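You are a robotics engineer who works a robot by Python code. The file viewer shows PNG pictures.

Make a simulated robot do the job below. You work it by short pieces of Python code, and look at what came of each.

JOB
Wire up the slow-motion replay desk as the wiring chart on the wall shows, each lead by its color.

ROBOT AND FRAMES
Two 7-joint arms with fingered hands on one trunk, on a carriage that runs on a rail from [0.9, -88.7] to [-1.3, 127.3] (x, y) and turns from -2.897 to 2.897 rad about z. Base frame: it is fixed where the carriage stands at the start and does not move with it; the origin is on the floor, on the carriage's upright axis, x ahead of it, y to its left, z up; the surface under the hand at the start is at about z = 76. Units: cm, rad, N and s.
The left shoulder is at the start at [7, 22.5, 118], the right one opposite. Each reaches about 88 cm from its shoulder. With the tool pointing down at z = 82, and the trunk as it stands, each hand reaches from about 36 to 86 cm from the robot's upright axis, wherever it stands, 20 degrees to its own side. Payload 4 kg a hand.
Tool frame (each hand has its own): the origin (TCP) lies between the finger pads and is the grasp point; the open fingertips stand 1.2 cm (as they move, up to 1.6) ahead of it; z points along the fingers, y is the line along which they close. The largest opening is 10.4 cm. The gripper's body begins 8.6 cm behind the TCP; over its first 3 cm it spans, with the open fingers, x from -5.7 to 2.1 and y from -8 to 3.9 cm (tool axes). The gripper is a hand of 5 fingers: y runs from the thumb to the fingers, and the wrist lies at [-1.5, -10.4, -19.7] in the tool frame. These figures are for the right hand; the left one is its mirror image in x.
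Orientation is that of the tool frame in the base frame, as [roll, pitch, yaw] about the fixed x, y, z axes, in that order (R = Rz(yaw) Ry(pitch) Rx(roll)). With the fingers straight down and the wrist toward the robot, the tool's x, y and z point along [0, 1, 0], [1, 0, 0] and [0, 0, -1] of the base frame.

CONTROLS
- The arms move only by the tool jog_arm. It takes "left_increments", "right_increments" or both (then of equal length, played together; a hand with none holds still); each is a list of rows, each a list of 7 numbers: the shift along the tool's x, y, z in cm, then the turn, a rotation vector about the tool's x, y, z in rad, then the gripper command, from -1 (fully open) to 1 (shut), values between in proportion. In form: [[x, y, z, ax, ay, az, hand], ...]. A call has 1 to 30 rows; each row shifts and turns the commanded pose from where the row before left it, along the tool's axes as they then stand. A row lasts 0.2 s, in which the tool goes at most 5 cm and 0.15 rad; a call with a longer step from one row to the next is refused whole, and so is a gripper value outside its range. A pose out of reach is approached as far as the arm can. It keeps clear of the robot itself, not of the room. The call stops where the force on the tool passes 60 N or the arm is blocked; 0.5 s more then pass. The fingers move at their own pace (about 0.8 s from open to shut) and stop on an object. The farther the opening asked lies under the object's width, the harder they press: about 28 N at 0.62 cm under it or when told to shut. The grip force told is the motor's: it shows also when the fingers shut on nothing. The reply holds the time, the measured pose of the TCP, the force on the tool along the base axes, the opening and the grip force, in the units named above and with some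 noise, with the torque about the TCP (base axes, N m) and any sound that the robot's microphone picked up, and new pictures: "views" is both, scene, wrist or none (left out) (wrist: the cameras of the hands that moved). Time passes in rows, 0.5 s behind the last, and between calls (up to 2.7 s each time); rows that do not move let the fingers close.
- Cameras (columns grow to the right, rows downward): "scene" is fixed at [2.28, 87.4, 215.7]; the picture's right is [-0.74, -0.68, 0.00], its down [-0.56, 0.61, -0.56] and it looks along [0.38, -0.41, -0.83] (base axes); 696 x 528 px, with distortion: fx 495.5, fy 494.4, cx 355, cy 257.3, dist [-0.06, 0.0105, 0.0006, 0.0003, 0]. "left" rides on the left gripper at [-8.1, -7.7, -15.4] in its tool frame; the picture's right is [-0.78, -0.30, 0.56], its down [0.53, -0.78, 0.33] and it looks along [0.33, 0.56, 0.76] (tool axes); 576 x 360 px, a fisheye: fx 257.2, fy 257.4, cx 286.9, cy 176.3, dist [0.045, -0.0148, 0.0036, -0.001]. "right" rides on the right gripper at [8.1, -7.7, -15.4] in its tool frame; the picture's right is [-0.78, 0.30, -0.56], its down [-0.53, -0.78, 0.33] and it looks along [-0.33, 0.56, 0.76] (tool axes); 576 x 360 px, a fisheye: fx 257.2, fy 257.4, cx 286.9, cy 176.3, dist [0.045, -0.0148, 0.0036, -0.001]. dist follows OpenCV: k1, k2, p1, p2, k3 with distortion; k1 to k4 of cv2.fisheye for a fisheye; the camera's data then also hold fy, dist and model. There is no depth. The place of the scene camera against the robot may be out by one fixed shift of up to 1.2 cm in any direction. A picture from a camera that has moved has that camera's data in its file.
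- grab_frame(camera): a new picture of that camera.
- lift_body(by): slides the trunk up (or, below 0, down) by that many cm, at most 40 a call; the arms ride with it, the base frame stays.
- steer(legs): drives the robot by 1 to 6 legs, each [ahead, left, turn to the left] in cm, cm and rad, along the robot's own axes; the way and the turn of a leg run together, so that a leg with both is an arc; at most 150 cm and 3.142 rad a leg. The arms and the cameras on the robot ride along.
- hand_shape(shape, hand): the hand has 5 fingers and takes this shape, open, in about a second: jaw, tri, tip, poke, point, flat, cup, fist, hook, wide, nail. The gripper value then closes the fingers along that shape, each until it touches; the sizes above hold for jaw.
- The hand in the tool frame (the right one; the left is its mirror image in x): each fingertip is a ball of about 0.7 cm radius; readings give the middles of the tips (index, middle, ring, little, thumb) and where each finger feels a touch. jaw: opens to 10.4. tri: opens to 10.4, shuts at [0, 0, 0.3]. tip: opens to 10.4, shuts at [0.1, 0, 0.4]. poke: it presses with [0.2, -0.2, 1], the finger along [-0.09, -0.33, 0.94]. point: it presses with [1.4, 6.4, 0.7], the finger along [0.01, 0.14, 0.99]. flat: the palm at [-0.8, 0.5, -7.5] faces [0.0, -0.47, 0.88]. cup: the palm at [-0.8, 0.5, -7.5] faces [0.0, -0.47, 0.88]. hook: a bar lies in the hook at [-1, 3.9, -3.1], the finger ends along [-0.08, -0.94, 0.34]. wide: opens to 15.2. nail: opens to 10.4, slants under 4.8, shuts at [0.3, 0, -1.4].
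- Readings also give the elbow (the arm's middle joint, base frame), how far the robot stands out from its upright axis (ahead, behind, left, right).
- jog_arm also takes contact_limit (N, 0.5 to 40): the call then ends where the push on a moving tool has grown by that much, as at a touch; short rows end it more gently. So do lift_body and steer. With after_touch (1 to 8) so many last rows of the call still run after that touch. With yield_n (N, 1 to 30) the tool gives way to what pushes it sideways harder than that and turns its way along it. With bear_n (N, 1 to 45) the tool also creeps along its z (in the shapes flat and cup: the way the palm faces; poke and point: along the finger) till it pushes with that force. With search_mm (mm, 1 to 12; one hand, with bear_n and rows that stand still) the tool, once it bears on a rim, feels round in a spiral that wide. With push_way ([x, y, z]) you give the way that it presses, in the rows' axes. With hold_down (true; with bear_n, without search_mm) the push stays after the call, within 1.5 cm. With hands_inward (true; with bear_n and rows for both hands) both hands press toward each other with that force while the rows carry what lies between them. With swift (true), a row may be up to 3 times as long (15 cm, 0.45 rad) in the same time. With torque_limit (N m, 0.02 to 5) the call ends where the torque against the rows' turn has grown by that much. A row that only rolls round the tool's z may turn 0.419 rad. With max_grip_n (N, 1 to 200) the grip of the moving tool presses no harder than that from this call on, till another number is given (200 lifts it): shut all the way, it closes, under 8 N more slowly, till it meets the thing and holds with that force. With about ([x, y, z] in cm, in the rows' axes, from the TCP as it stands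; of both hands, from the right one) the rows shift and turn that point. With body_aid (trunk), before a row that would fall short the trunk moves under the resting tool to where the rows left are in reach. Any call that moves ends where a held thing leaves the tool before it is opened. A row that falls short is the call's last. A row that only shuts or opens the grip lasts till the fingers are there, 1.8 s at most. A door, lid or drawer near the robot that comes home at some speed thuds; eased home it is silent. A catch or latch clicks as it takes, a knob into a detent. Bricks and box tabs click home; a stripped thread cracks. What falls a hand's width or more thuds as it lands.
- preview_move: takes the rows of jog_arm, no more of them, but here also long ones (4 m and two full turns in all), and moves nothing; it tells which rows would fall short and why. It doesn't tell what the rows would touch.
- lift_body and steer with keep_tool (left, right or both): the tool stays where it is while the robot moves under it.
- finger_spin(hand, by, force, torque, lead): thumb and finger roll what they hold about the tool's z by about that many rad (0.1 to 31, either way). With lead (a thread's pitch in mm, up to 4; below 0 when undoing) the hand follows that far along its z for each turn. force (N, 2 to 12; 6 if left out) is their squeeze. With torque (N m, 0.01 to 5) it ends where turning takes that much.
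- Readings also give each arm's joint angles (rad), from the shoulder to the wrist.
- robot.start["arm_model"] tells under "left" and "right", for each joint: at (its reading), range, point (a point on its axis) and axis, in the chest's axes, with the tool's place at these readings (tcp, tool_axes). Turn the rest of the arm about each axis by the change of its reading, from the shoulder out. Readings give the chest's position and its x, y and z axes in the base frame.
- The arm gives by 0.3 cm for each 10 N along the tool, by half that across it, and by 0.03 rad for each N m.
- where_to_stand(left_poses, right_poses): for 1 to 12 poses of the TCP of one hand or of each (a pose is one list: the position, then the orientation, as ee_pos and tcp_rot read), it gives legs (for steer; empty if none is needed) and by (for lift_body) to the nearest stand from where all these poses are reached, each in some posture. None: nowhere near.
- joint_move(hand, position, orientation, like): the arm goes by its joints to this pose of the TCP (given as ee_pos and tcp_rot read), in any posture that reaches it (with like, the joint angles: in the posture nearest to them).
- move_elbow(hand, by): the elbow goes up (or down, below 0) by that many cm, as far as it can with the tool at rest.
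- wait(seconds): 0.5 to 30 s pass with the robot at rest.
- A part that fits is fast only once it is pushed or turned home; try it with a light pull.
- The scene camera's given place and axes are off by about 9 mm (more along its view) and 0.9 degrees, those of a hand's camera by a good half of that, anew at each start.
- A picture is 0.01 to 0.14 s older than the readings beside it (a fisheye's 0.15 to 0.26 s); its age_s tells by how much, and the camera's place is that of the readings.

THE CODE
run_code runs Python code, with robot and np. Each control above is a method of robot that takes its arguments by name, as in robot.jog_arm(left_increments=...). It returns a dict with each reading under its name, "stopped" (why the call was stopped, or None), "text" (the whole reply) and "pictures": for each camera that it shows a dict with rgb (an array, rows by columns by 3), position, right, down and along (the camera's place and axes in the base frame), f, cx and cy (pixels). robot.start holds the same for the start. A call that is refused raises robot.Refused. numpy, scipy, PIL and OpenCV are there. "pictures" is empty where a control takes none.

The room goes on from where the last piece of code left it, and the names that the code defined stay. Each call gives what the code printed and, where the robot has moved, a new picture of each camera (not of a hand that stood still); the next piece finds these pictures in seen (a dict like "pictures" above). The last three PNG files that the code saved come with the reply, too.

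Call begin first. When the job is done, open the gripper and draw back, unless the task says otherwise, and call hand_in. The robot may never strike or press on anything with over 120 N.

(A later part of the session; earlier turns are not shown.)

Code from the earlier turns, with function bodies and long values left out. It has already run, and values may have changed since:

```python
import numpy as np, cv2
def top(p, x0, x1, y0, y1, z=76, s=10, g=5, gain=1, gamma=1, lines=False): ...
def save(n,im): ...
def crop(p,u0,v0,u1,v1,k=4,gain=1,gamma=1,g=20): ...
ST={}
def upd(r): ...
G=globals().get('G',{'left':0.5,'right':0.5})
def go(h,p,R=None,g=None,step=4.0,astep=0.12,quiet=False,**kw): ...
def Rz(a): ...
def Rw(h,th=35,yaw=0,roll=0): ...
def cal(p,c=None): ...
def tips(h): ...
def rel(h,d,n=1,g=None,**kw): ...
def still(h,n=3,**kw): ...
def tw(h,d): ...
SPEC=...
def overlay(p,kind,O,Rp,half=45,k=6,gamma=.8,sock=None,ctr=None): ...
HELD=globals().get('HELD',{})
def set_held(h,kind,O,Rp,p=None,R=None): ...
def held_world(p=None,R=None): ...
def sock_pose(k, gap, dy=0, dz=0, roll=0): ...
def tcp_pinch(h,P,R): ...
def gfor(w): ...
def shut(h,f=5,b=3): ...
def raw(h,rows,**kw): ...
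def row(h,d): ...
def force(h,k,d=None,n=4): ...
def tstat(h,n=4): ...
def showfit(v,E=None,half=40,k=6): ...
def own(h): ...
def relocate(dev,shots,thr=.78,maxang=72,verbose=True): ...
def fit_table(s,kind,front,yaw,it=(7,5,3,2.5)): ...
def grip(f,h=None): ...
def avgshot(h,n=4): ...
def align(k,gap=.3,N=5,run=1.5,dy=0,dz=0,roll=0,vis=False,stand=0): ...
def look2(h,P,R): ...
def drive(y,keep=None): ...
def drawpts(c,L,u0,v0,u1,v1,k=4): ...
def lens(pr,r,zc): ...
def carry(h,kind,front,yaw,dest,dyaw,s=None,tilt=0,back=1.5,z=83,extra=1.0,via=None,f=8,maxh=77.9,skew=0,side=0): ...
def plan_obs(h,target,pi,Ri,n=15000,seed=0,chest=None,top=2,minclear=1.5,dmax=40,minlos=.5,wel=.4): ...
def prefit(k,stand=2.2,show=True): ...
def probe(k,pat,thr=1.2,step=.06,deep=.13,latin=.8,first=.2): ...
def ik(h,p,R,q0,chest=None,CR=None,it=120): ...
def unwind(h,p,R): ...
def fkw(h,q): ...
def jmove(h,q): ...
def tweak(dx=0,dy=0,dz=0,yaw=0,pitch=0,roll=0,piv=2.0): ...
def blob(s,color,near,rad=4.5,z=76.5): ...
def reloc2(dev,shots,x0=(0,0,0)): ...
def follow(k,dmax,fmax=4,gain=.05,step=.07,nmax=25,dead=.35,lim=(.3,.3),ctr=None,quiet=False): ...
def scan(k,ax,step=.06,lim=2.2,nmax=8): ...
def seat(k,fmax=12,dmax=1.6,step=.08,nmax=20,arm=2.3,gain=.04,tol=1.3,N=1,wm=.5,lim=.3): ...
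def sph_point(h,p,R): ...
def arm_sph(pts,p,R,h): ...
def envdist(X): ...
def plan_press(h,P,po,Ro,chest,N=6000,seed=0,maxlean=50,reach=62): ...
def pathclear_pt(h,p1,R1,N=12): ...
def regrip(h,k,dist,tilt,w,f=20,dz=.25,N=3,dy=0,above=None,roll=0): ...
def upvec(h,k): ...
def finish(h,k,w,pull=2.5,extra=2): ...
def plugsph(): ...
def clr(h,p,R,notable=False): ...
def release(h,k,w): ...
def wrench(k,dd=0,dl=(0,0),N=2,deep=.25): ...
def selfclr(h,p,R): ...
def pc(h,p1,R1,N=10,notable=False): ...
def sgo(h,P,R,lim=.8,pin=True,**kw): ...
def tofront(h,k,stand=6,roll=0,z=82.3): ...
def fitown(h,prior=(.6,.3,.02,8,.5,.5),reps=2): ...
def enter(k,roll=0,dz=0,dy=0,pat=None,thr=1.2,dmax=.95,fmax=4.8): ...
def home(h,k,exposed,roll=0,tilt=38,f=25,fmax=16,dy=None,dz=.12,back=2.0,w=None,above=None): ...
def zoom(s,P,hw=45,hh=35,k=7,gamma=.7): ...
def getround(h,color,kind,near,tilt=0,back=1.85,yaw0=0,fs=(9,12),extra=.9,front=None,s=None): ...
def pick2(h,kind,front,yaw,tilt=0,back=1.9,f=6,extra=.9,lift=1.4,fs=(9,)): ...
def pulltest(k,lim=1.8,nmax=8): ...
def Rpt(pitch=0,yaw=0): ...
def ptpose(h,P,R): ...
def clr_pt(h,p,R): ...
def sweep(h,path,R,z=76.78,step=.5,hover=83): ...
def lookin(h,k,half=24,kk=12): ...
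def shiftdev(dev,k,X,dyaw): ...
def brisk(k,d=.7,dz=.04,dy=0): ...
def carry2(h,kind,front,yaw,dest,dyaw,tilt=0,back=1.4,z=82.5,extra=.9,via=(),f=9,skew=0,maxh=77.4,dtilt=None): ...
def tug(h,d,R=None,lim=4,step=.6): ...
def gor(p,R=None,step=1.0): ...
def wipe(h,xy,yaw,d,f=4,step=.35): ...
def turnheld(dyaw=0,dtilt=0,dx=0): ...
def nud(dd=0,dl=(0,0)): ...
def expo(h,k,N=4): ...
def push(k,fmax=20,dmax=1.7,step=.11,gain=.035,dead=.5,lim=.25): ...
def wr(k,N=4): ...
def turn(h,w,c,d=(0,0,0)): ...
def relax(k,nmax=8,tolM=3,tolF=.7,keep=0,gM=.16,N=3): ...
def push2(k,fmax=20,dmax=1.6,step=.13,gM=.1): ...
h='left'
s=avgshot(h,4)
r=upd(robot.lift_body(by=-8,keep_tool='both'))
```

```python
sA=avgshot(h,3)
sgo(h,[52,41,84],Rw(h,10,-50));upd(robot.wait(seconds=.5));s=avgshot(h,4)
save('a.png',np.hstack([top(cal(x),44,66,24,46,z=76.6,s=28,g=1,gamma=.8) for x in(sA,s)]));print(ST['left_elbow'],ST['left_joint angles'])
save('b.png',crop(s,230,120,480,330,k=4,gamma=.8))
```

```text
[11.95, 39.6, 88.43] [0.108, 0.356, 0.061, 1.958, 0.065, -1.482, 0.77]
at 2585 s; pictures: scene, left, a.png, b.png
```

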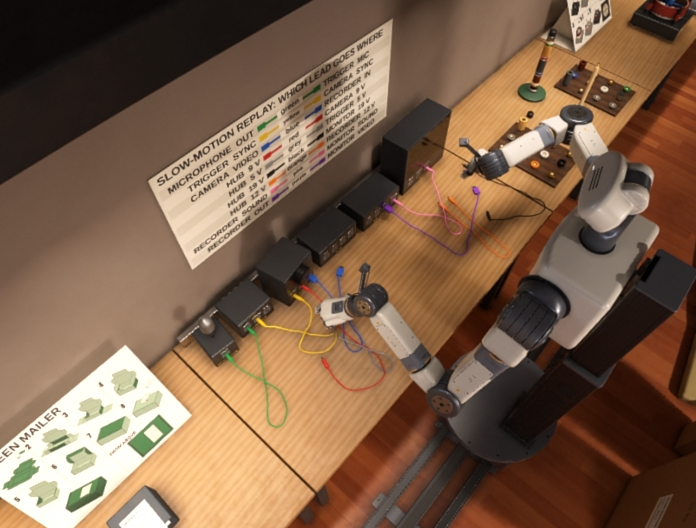

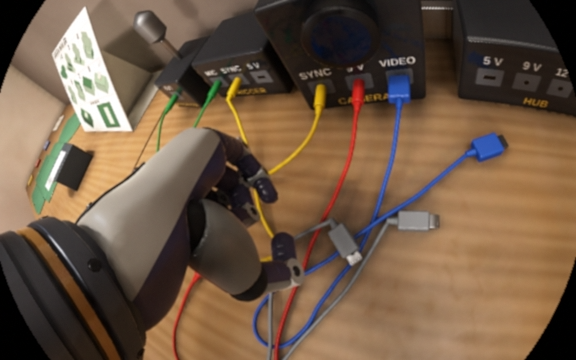

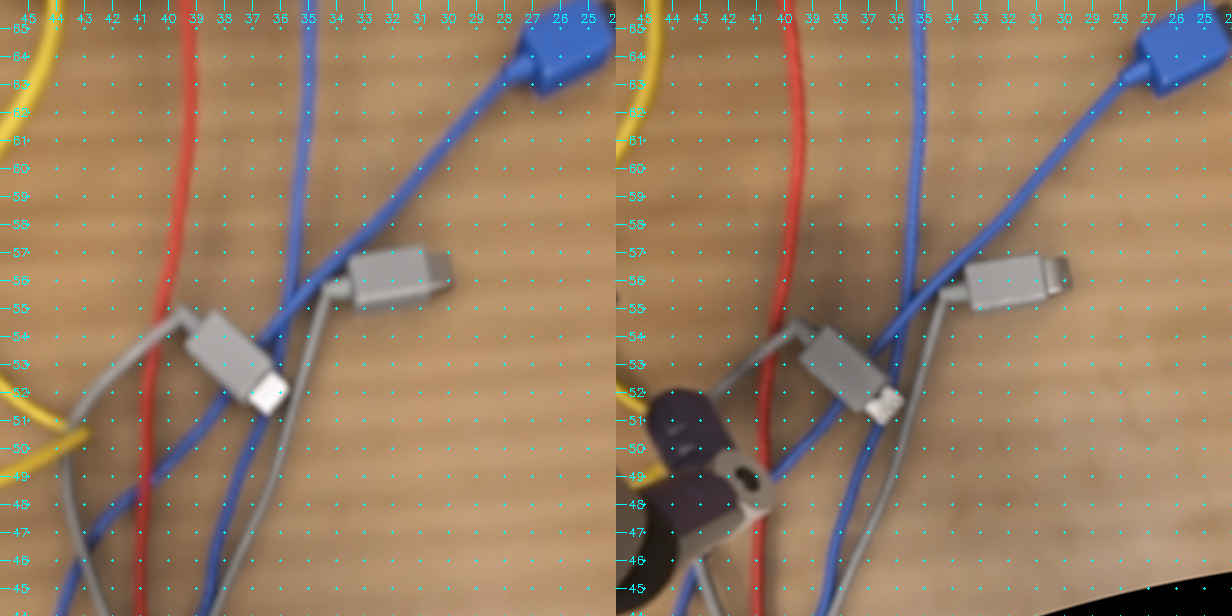

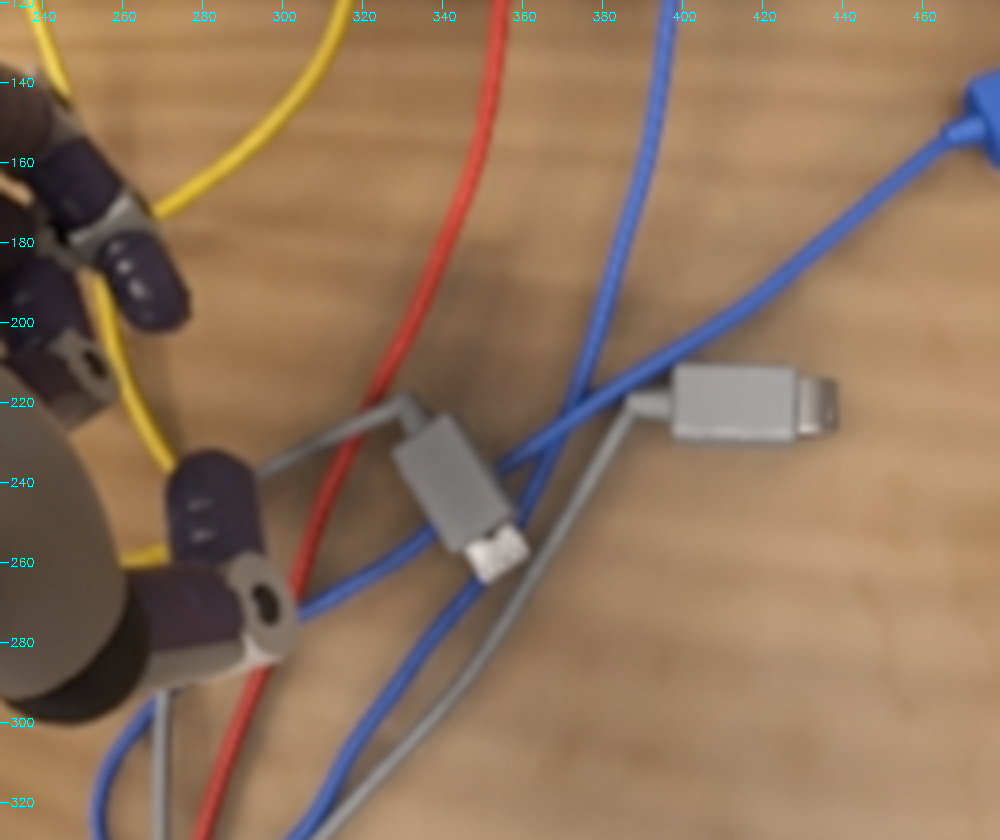

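```python
drive(-2,keep='left')
R=Rw(h,30,-84);G[h]=gfor(2.4);sgo(h,[55.5,34,81],R);upd(robot.wait(seconds=.5));s2=avgshot(h,4)
relocate('H',[sA,s,s2])
O,yw,E=fit_table(s2,'usb',np.array([56.15,30.7]),-84)
save('a.png',np.hstack([top(cal(s2),51,63,26,38,z=76.5,s=45,g=1,gamma=.8)]));save('b.png',overlay(cal(s2),'usb',O,Rz(yw),half=40,k=8,gamma=.7));print(ST['left_elbow'],ST['left_joint angles'])
```

```text
chest [-0.03, -2.1, 119.9] None
H 8 obs, moved [ 0.1  -0.04  0.02] rms 0.42
{'H5': array([70.28, 25.92, 80.  ]), 'H9': array([70.32, 21.92, 79.99]), 'H12': array([70.38, 17.9 , 79.98]), 'H19': array([70.37, 13.92, 80.  ])} yaw 0.5
on table: front [56.35 30.77] yaw -80.7 n 76
[13.18, 36.73, 91.04] [0.159, 0.49, 0.18, 1.545, 0.962, -1.152, 0.049]
at 2589 s; pictures: scene, right, left, a.png, b.png
```

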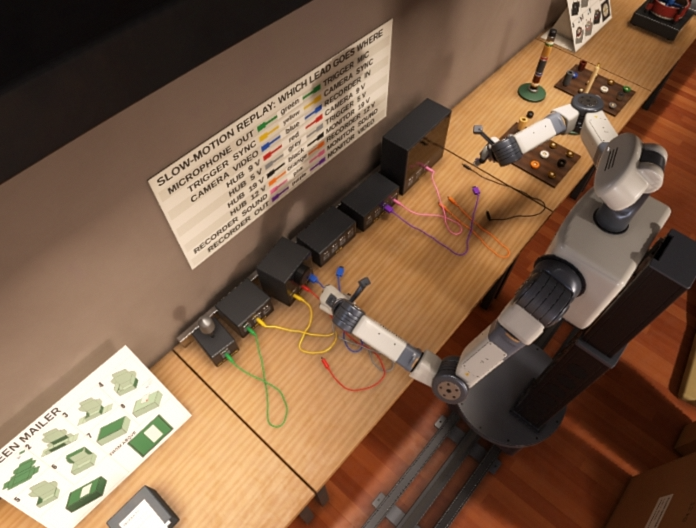

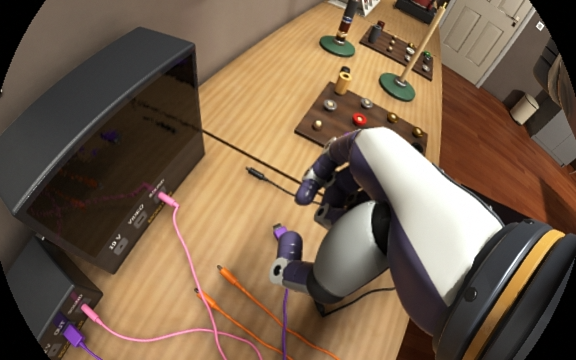

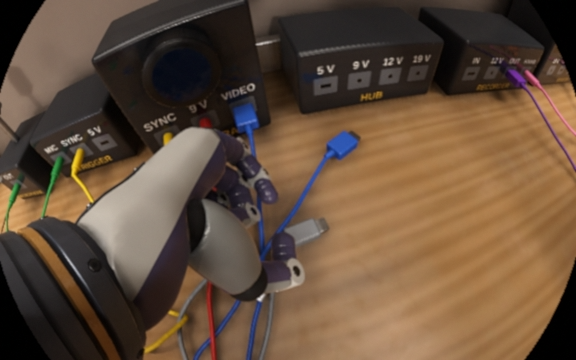

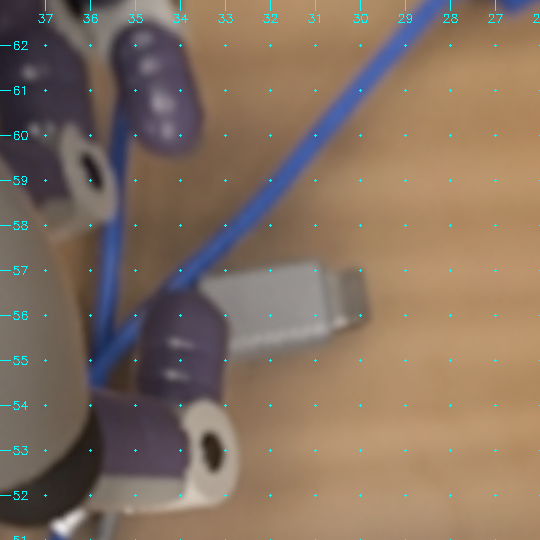

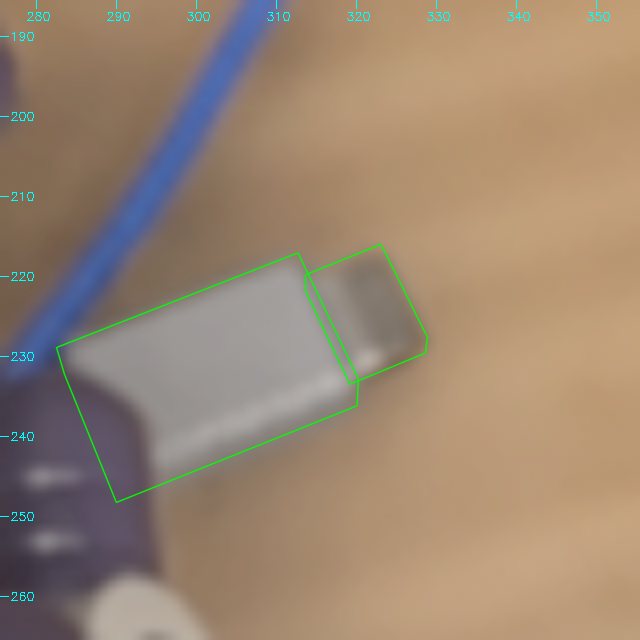

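```python
P=np.array([56.35,30.77])-Rz(-80.7)[:2,0]*1.3
a=wipe(h,P,-80.7,[-4.2,-4.6],f=3.5)
G[h]=gfor(2.5);sgo(h,[58,30,84],Rw(h,20,-62));upd(robot.wait(seconds=.5));s=avgshot(h,3)
save('a.png',top(cal(s),44,70,16,42,z=76.5,s=32,g=1,gamma=.8));save('b.png',a['rgb'])
```

```text
left p=[56.28 32.37 76.42] F=[ 0.71 -0.24  2.77] w=0.69 gf=0.1 | left_touch: [[0.15, 0.45, -0.7], -, -, -, [0.07, -0.74, -0.64]]
left p=[51.92 27.61 75.49] F=[-0.6  0.2  1. ] w=0.74 gf=0.1
at 2604 s; pictures: scene, left, a.png, b.png
```

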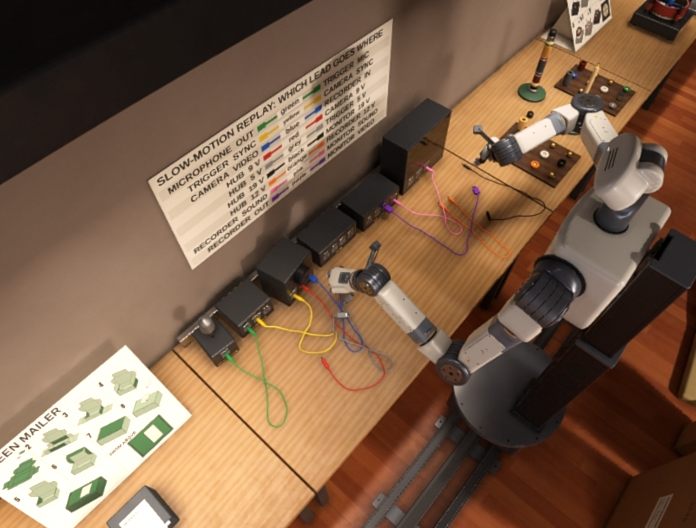

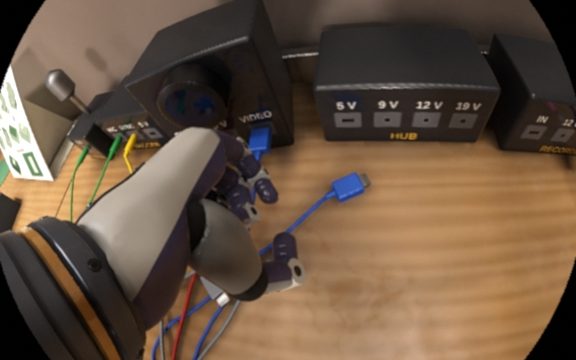

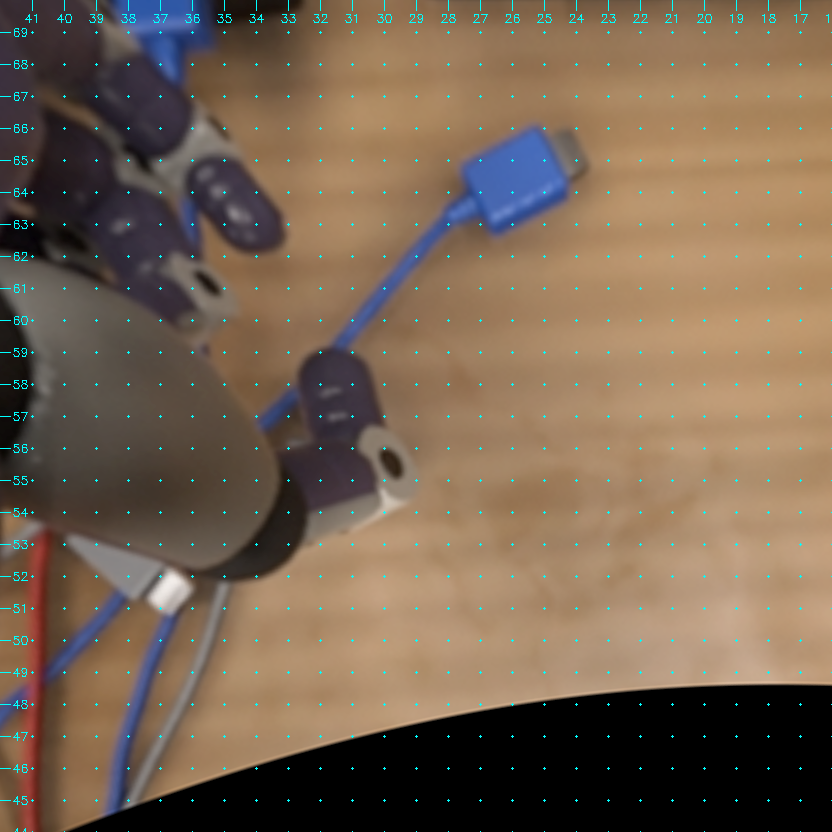

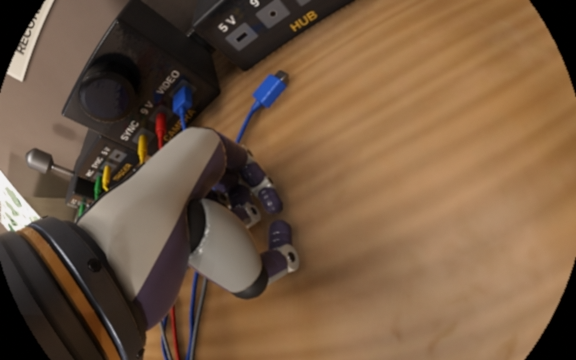

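```python
sH=s
sgo(h,[55,38,83],Rw(h,15,-62));upd(robot.wait(seconds=.5));s=avgshot(h,3)
save('a.png',top(cal(s),46,70,20,42,z=76.5,s=36,g=1,gamma=.8))
R=Rw(h,30,-63)
for ti in(0,15,30):
    R=Rw(h,ti,-63);print(ti,clr(h,tcp_pinch(h,[64.5,26.1,76.7],R),R,True))
```

```text
0 [(0.85, 'H', 7), (1.72, 'plug', 11)]
15 [(1.11, 'plug', 11), (1.26, 'H', 7)]
30 [(0.81, 'plug', 13), (1.66, 'H', 7)]
at 2605 s; pictures: scene, left, a.png
```

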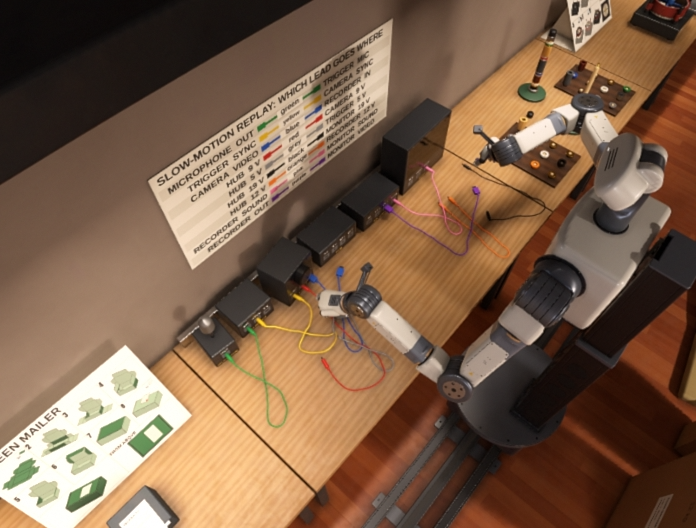

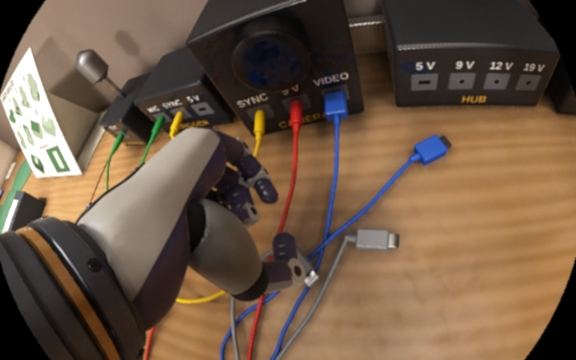

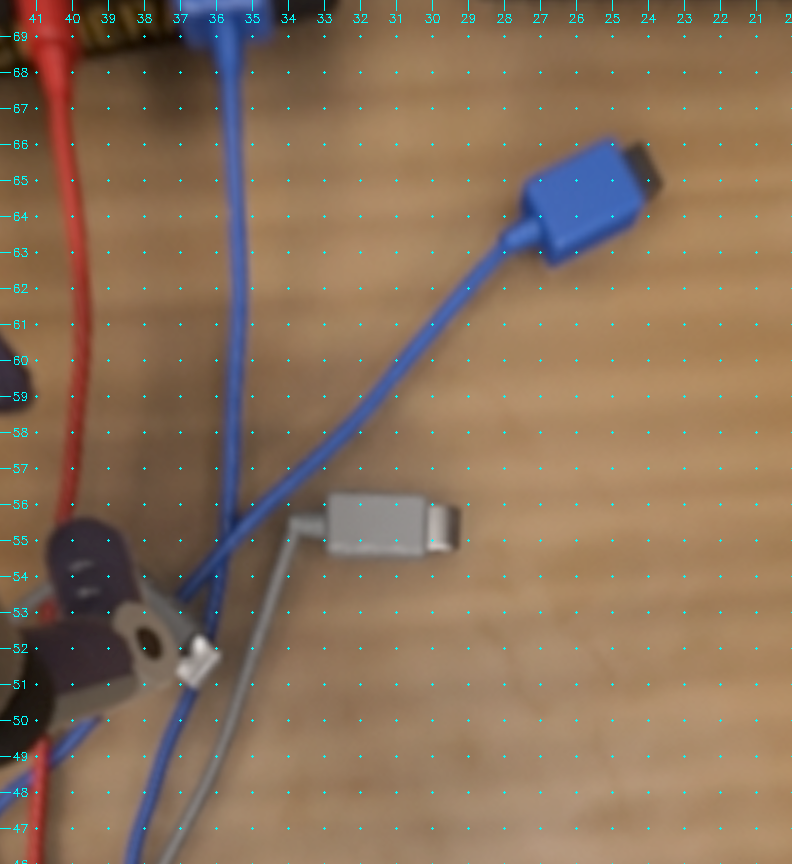

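```python
O,yw,E=fit_table(s,'usb',np.array([55.4,30.2]),-91)
sgo(h,[55.4,31.7,82],Rw(h,20,yw))
carry2(h,'usb',O[:2],yw,(49,25),-50,tilt=20,back=1.5,z=80,extra=.8,f=10)
G[h]=gfor(2.9);sgo(h,[60,31,83],Rw(h,20,-62));upd(robot.wait(seconds=.5));s=avgshot(h,3)
save('a.png',top(cal(s),44,70,16,42,z=76.5,s=32,g=1,gamma=.8))
```

```text
on table: front [55.37 30.22] yaw -92.3 n 84
left p=[55.42 31.61 75.42] F=[ 0.25 -0.35  1.53] w=2.44 gf=0.0 | left_touch: [-, -, -, -, [0.18, -2.22, -0.59]]
tips [57.25 31.84 76.81 53.43 32.03 76.87]
left p=[55.46 31.71 75.48] F=[ 0.56 -0.38  2.73] w=1.31 gf=9.5 | left_touch: [[-0.08, 0.81, -1.09], -, -, -, [-0.08, -0.9, -1.25]]
tips [56.76 31.88 76.93 53.99 31.98 77.14]
at 2630 s; pictures: scene, left, a.png
```

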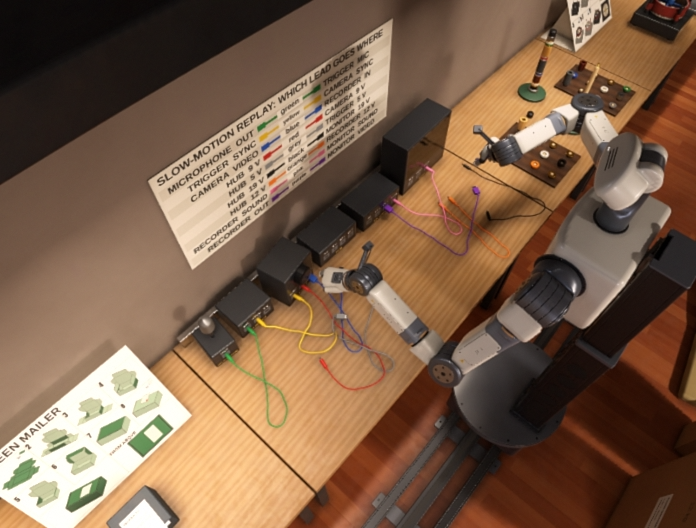

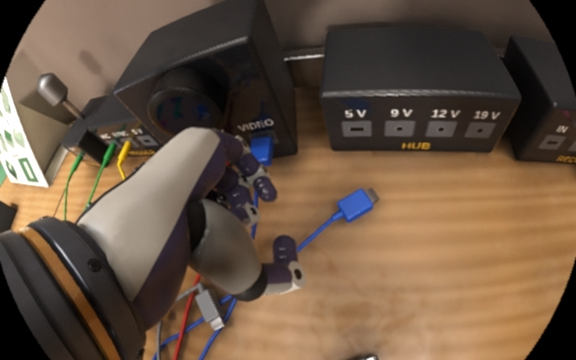

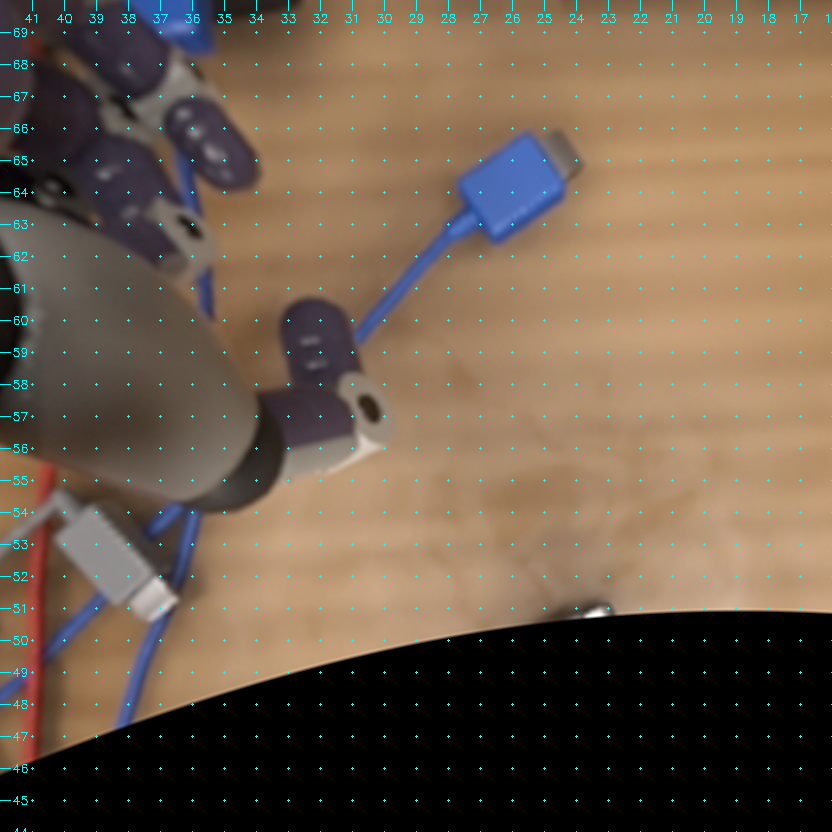

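```python
O,yw,E=fit_table(s,'hdmi',np.array([64.9,24.9]),-56);relocate('H',[sH,s,s2,sA])
P=O[:2]-Rz(yw)[:2,0]*1.5
sgo(h,[*P,79.5],Rw(h,15,yw),lim=.5,step=1.5)
carry2(h,'hdmi',O[:2],yw,(57,8.5),-25,tilt=15,back=1.5,z=79,extra=.8,f=12,via=[(62,20),(60,14)])
sgo(h,[47,32,88],Rw(h,15,-50));upd(robot.wait(seconds=.5));s=avgshot(h,3)
save('a.png',top(cal(s),34,70,2,46,z=76.5,s=22,g=2,gamma=.8))
```

```text
on table: front [64.88 24.94] yaw -54.1 n 82
H 14 obs, moved [ 0.02  0.02 -0.01] rms 0.36
{'H5': array([70.3 , 25.94, 80.  ]), 'H9': array([70.34, 21.94, 79.99]), 'H12': array([70.4 , 17.92, 79.98]), 'H19': array([70.39, 13.94, 80.  ])} yaw 0.5
left p=[64.19 25.76 78.04] F=[-0.2  0.2 -0.5] w=2.83 gf=0.1 err 0.38 cm 0.009 rad
left p=[64.01 26.17 75.41] F=[-0.4  -0.27  2.31] w=2.82 gf=0.1 | left_touch: [[0.15, 1.61, -0.78], -, -, -, [0.22, -2.39, -0.87]]
tips [65.55 27.56 76.9  62.16 25.08 76.88]
left p=[64.19 26.11 75.34] F=[-0.36  0.19  2.48] w=1.66 gf=12.2 | left_touch: [[0.06, 1.12, -0.94], -, -, -, [-0.12, -1.05, -1.11]]
tips [65.28 27.08 76.83 62.75 25.19 76.87]
at 2656 s; pictures: scene, left, a.png
```

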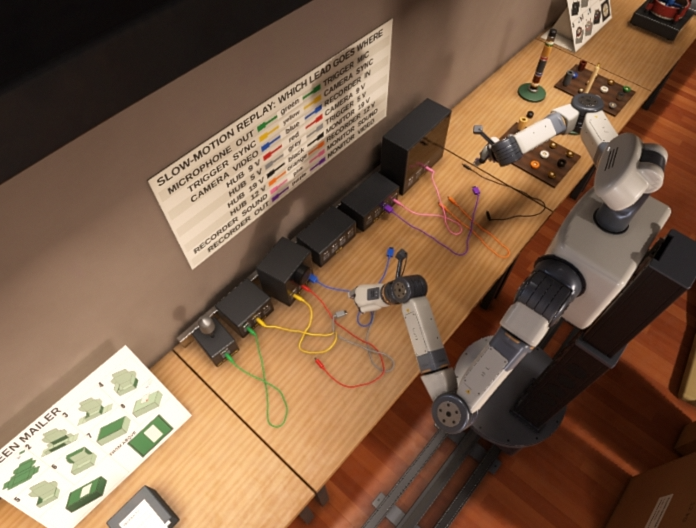

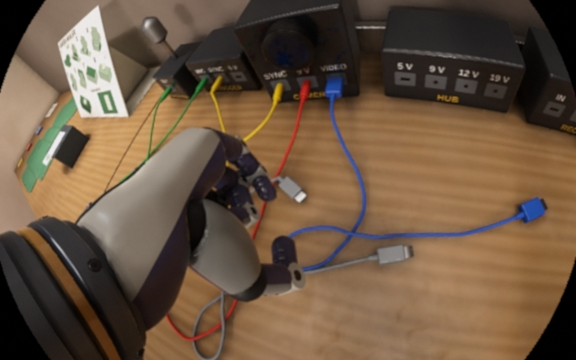

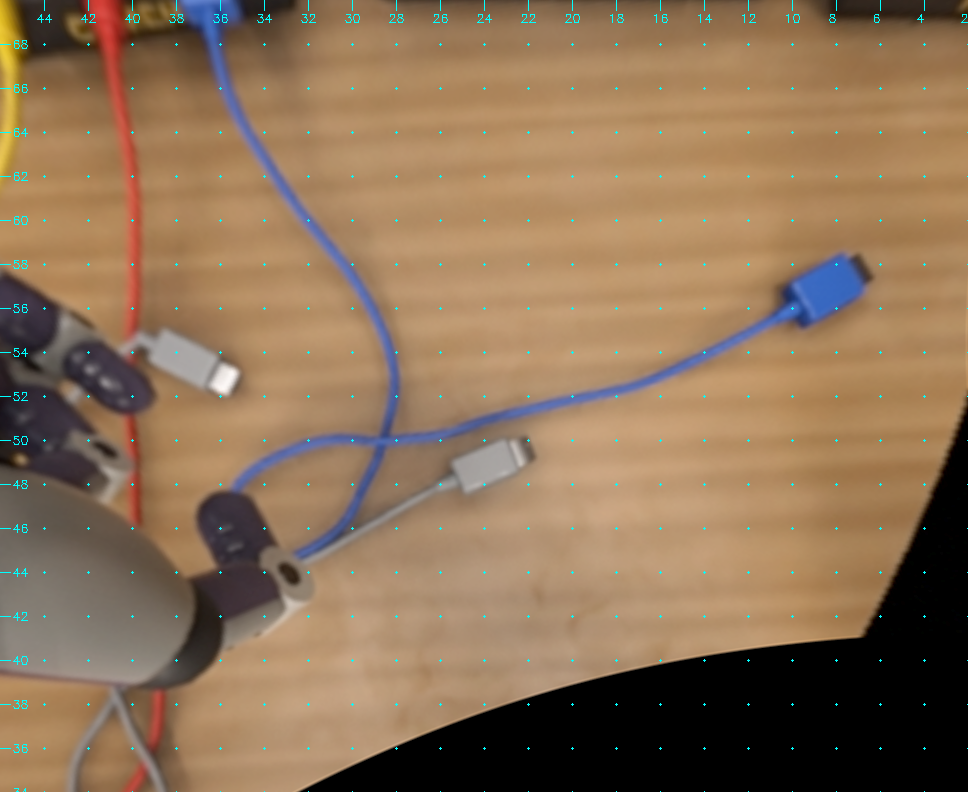

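```python
sgo(h,[47,24,88],Rw(h,5,-80))
upd(robot.hand_shape(shape='point',hand='left'));G['left']=-1.
sweep('left',[(49.9,19.6),(52.5,21.5),(55,23.5)],Rpt(5,0))
rel(h,[0,0,3],n=2,quiet=True);upd(robot.hand_shape(shape='nail',hand='left'));G[h]=gfor(2.4)
sgo(h,[47.5,28,82.5],Rw(h,30,-66));upd(robot.wait(seconds=.5));s=avgshot(h,3)
save('a.png',top(cal(s),42,62,12,36,z=76.5,s=36,g=1,gamma=.8))
```

```text
landed [49.6  19.66 76.46] True
end [54.51 23.51 76.77]
left p=[47.91 27.86 81.38] F=[-0.2  0.4 -0.4] w=2.57 gf=6.1 err 0.39 cm 0.006 rad
at 2676 s; pictures: scene, left, a.png
```

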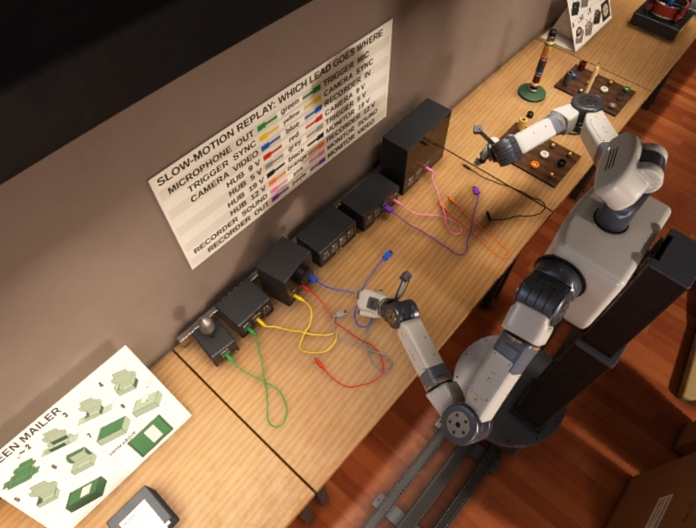

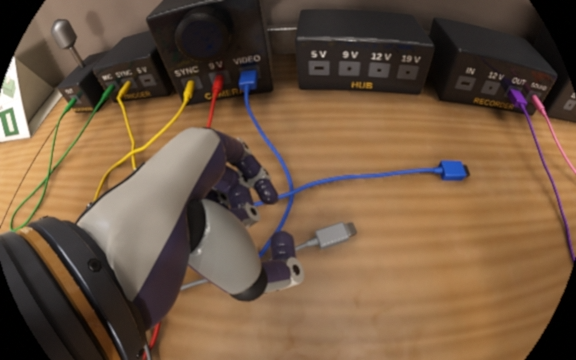

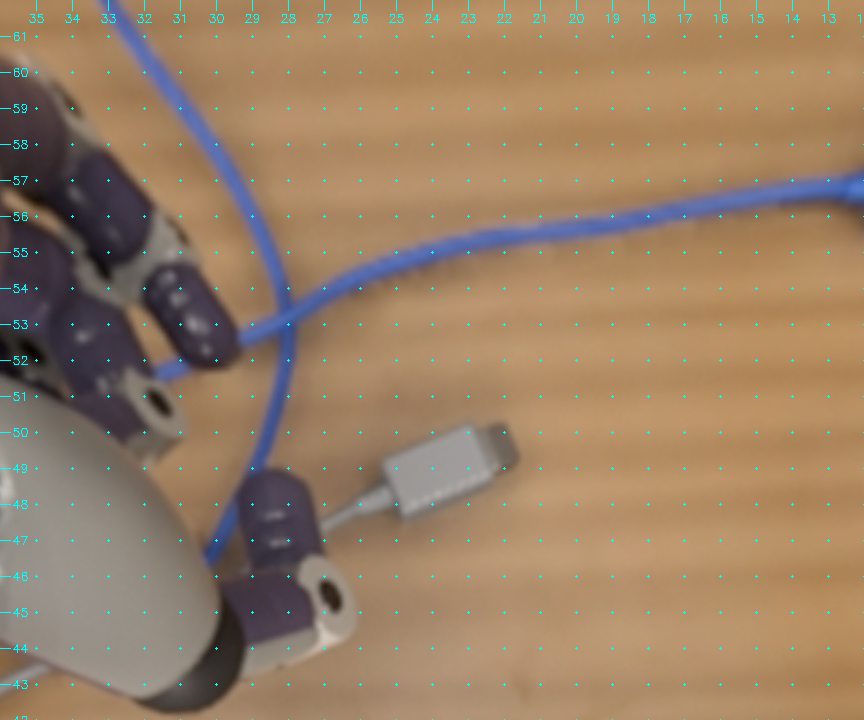

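```python
O,yw,E=fit_table(s,'usb',np.array([49.4,22.6]),-68)
pick2(h,'usb',O[:2],yw,tilt=30,back=1.85,f=8,extra=.8,fs=(12,15))
```

```text
on table: front [49.48 22.61] yaw -66.1 n 75
left p=[48.95 23.55 79.09] F=[-0.4 -0.3 -0.3] w=2.42 gf=0.0 err 0.36 cm 0.009 rad
left p=[49.03 23.98 75.4 ] F=[ 0.72 -0.4   2.56] w=2.42 gf=0.2 | left_touch: [-, -, -, -, [0.15, -2.28, -0.78]]
tips [50.59 25.19 76.66 46.99 23.76 76.77]
left p=[49.03 24.02 75.4 ] F=[0.52 0.54 2.6 ] w=1.21 gf=8.3 | left_touch: [[-0.01, 0.78, -1.05], -, -, -, [-0.09, -0.89, -1.14]]
tips [50.03 25.   76.68 47.43 23.9  76.79]
on table: front [49.55 22.79] yaw -66.3 n 72
grip 5.3 1.17
grip 7.1 1.17
touch [-0.25  0.81 -1.12 -0.17 -0.89 -1.35] w,gf [1.16 6.57] tips [-0.2   1.32 -1.35 -0.22 -1.51 -1.48] others []
O [-1.73  0.03 -0.1 ] axis [-0.87 -0.    0.49]
at 2688 s; pictures: scene, left, a.png
```

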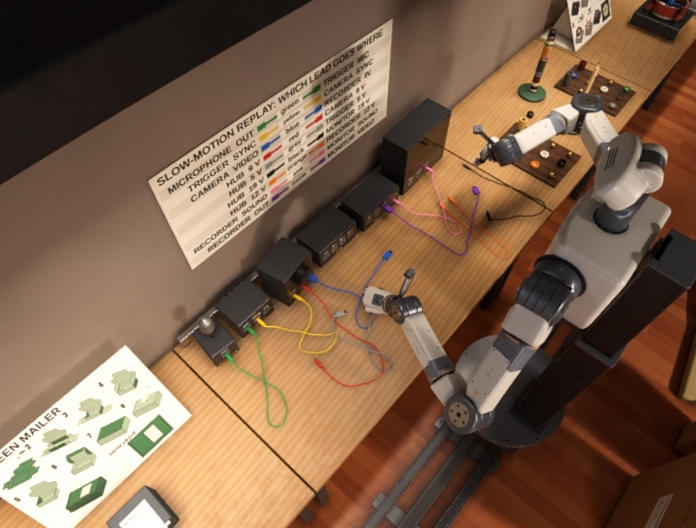

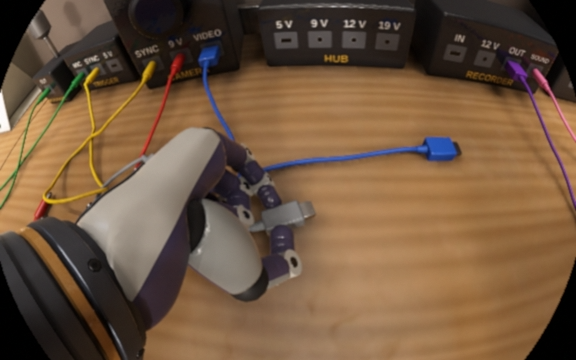

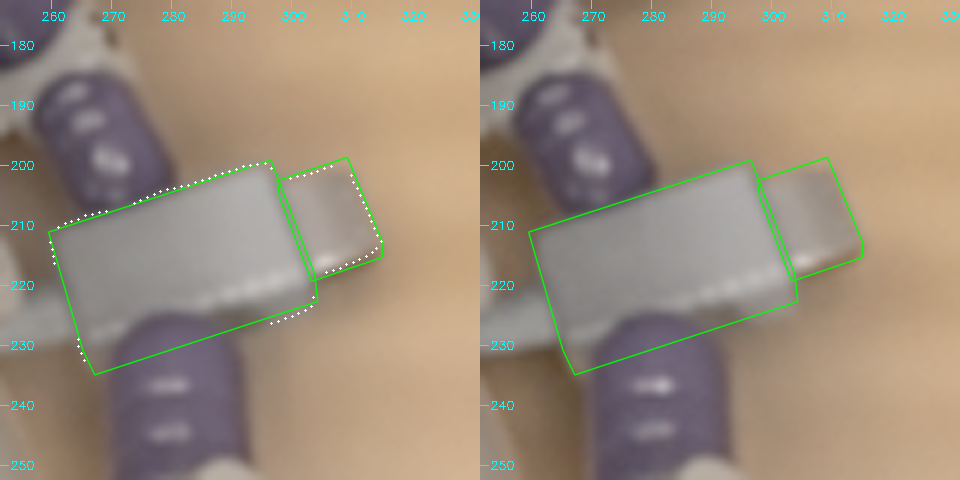

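```python
grip(10);grip(13);tstat(h,3);save('a.png',showfit(own(h)))
```

```text
grip 5.1 1.12
grip 5.8 1.14
touch [-0.13  0.77 -1.06 -0.21 -0.85 -1.27] w,gf [1.14 5.5 ] tips [-0.2   1.32 -1.35 -0.22 -1.51 -1.48] others []
at 2691 s; pictures: scene, a.png
```

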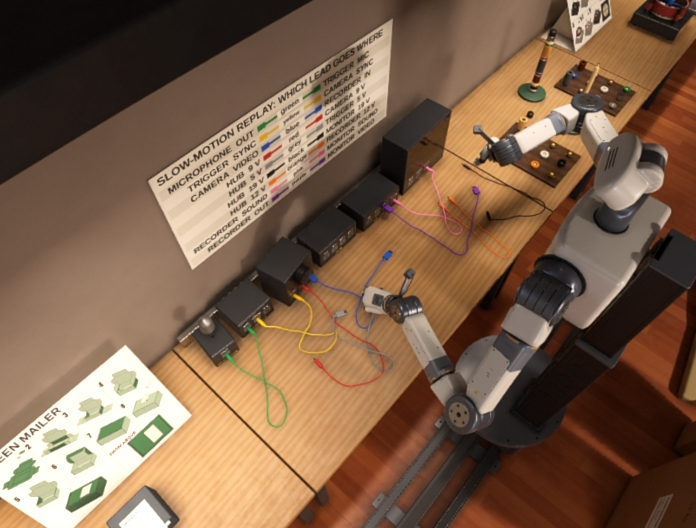

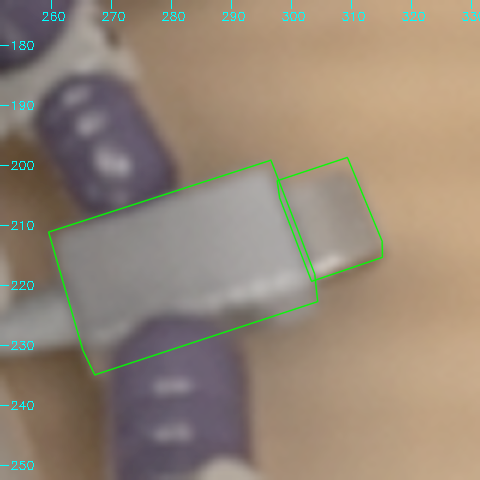

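```python
def reshut(h,kind,f=14,b=4,extra=.7,lift=1.4):
    raw(h,[row(h,[0,0,-.12])]*16,contact_limit=2)
    G[h]=gfor(SPEC[kind]['bw']+extra);still(h,n=4,quiet=True);still(h,n=4,bear_n=b,push_way=tw(h,[0,0,-1]));print('tips',tips(h)[[0,4]].ravel())
    shut(h,f=f,b=b);g0=avgshot(h,2);O0,Rp=held_world(g0['tcp'],g0['R'])
    O,yw,E=fit_table(g0,kind,O0[:2],np.degrees(np.arctan2(Rp[1,0],Rp[0,0])),it=(4,3,2.5));set_held(h,kind,O,Rz(yw),g0['tcp'],g0['R']);HELD['on']=True
    rel(h,[0,0,lift],n=4,quiet=True);tstat(h,4);b_=own(h);print('O',HELD['O'],'axis',HELD['R'][:,0]);save('a.png',np.hstack([showfit((g0,g0['tcp'],g0['R']),E),showfit(b_)]))
reshut(h,'usb',f=14,b=4.5)
```

```text
left p=[48.96 24.08 75.49] F=[-0.85 -0.02  3.53] w=2.38 gf=0.1 | left_touch: [-, -, -, -, [0.23, -2.16, -0.74]]
tips [50.44 25.32 76.77 47.02 23.72 76.91]
left p=[49.06 24.19 75.35] F=[0.39 0.56 4.3 ] w=1.26 gf=14.0 | left_touch: [[0.15, 0.91, -0.93], -, -, -, [-0.04, -0.98, -1.13]]
tips [50.03 25.11 76.74 47.43 24.02 76.83]
on table: front [49.64 22.67] yaw -72.0 n 79
touch [-0.1   0.84 -1.13 -0.17 -0.93 -1.28] w,gf [1.19 6.18] tips [-0.28  1.28 -1.35 -0.3  -1.55 -1.55] others []
O [-1.84 -0.06 -0.12] axis [-0.86 -0.1   0.49]
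at 2701 s; pictures: scene, a.png
```

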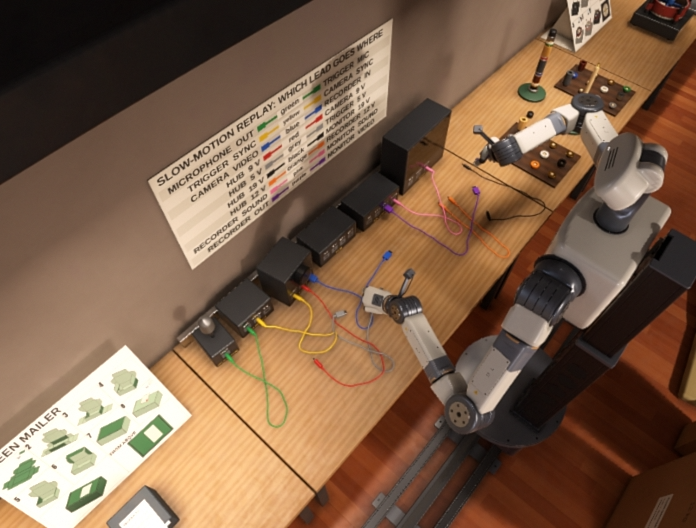

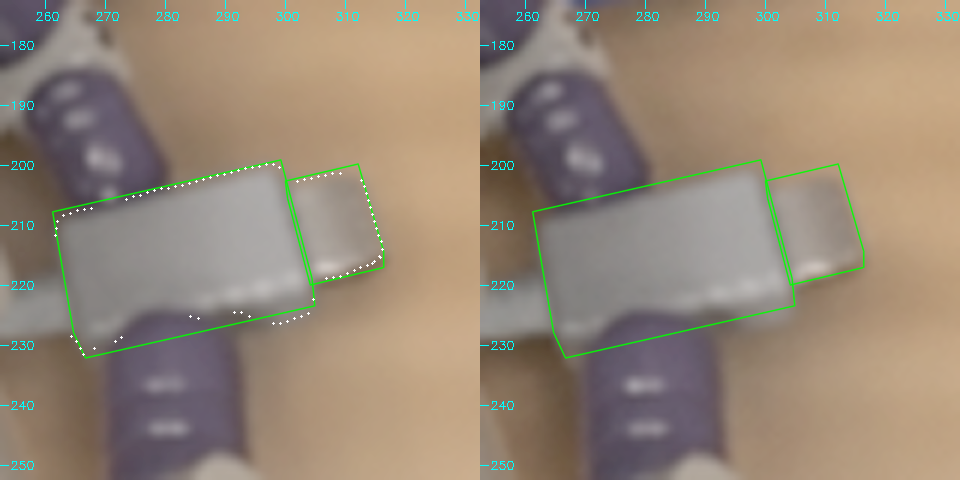

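```python
k='H5';HELD['h']=h
rel(h,[0,0,1.5],n=3,quiet=True)
sgo(h,[54,24.5,79.8],Rw(h,30,-35),step=.8,astep=.05);tstat(h,1)
p1,R1=sock_pose(k,7);print(pc(h,p1,R1));go(h,p1,R1,step=.8,astep=.05,quiet=True);upd(robot.wait(seconds=.5));tstat(h,2)
b=own(h);im0=showfit(b,half=36);s1=avgshot(h,3)
save('a.png',im0);print(ST['left_joint angles'],ST['left_elbow'],force(h,k,None,6)[0])
```

```text
touch [-0.09  0.76 -1.11 -0.3  -0.85 -1.38] w,gf [1.19 6.8 ] tips [-0.28  1.28 -1.35 -0.3  -1.55 -1.55] others []
((2.98, 'table', 0), 29.4)
touch [-0.12  0.83 -1.18 -0.23 -0.88 -1.33] w,gf [1.19 6.2 ] tips [-0.28  1.28 -1.35 -0.3  -1.55 -1.55] others []
[0.396, 0.157, -0.396, 1.494, -0.517, -1.669, 2.096] [21.28, 25.21, 89.66] [-0.17 -0.1  -0.2 ]
at 2711 s; pictures: scene, left, a.png
```

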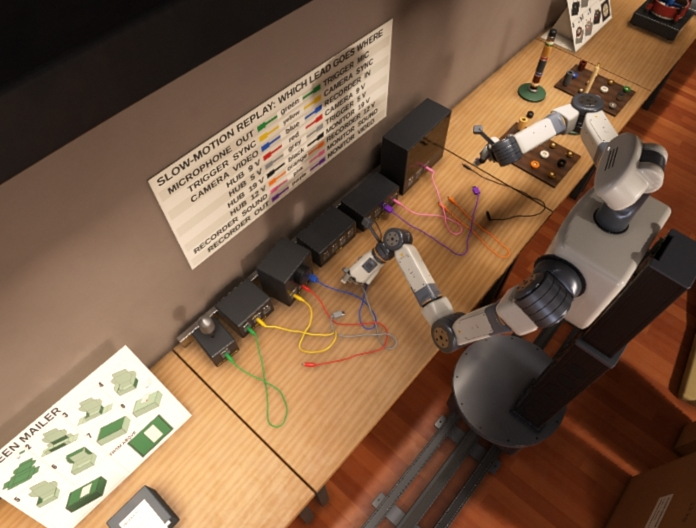

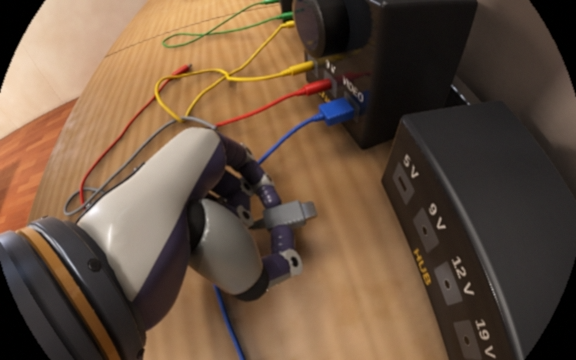

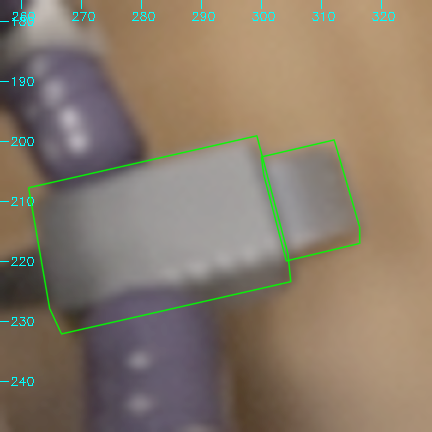

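```python
relocate('H',[sH,s,s2,sA,s1])
im=fitown(h,prior=(.3,.2,.08,5,3,3));print(HELD)
align(k,gap=.5,dz=.05,stand=0);save('a.png',im);save('b.png',lookin(h,k))
```

```text
H 18 obs, moved [-0.07 -0.01  0.11] rms 0.47
{'H5': array([70.22, 25.92, 80.  ]), 'H9': array([70.27, 21.93, 79.99]), 'H12': array([70.34, 17.9 , 79.98]), 'H19': array([70.34, 13.93, 80.  ])} yaw 0.6
fit d [ 0.02 -0.05 -0.    0.99 -0.22 -1.3 ] n [(30, 38)] rms 0.68 O [-1.91 -0.03 -0.15] tilt 28.1 yaw -4.9 anch [ 2.03 -0.05 -0.  ] off []
{'h': 'left', 'kind': 'usb', 'O': array([-1.91, -0.03, -0.15]), 'R': array([[-0.88, -0.05, -0.48],
       [-0.09,  0.99,  0.06],
       [ 0.47,  0.09, -0.88]]), 'on': True}
align err [-0.36 -0.13  0.  ] sd [0.08 0.05 0.06]
at 2718 s; pictures: scene, left, a.png, b.png
```

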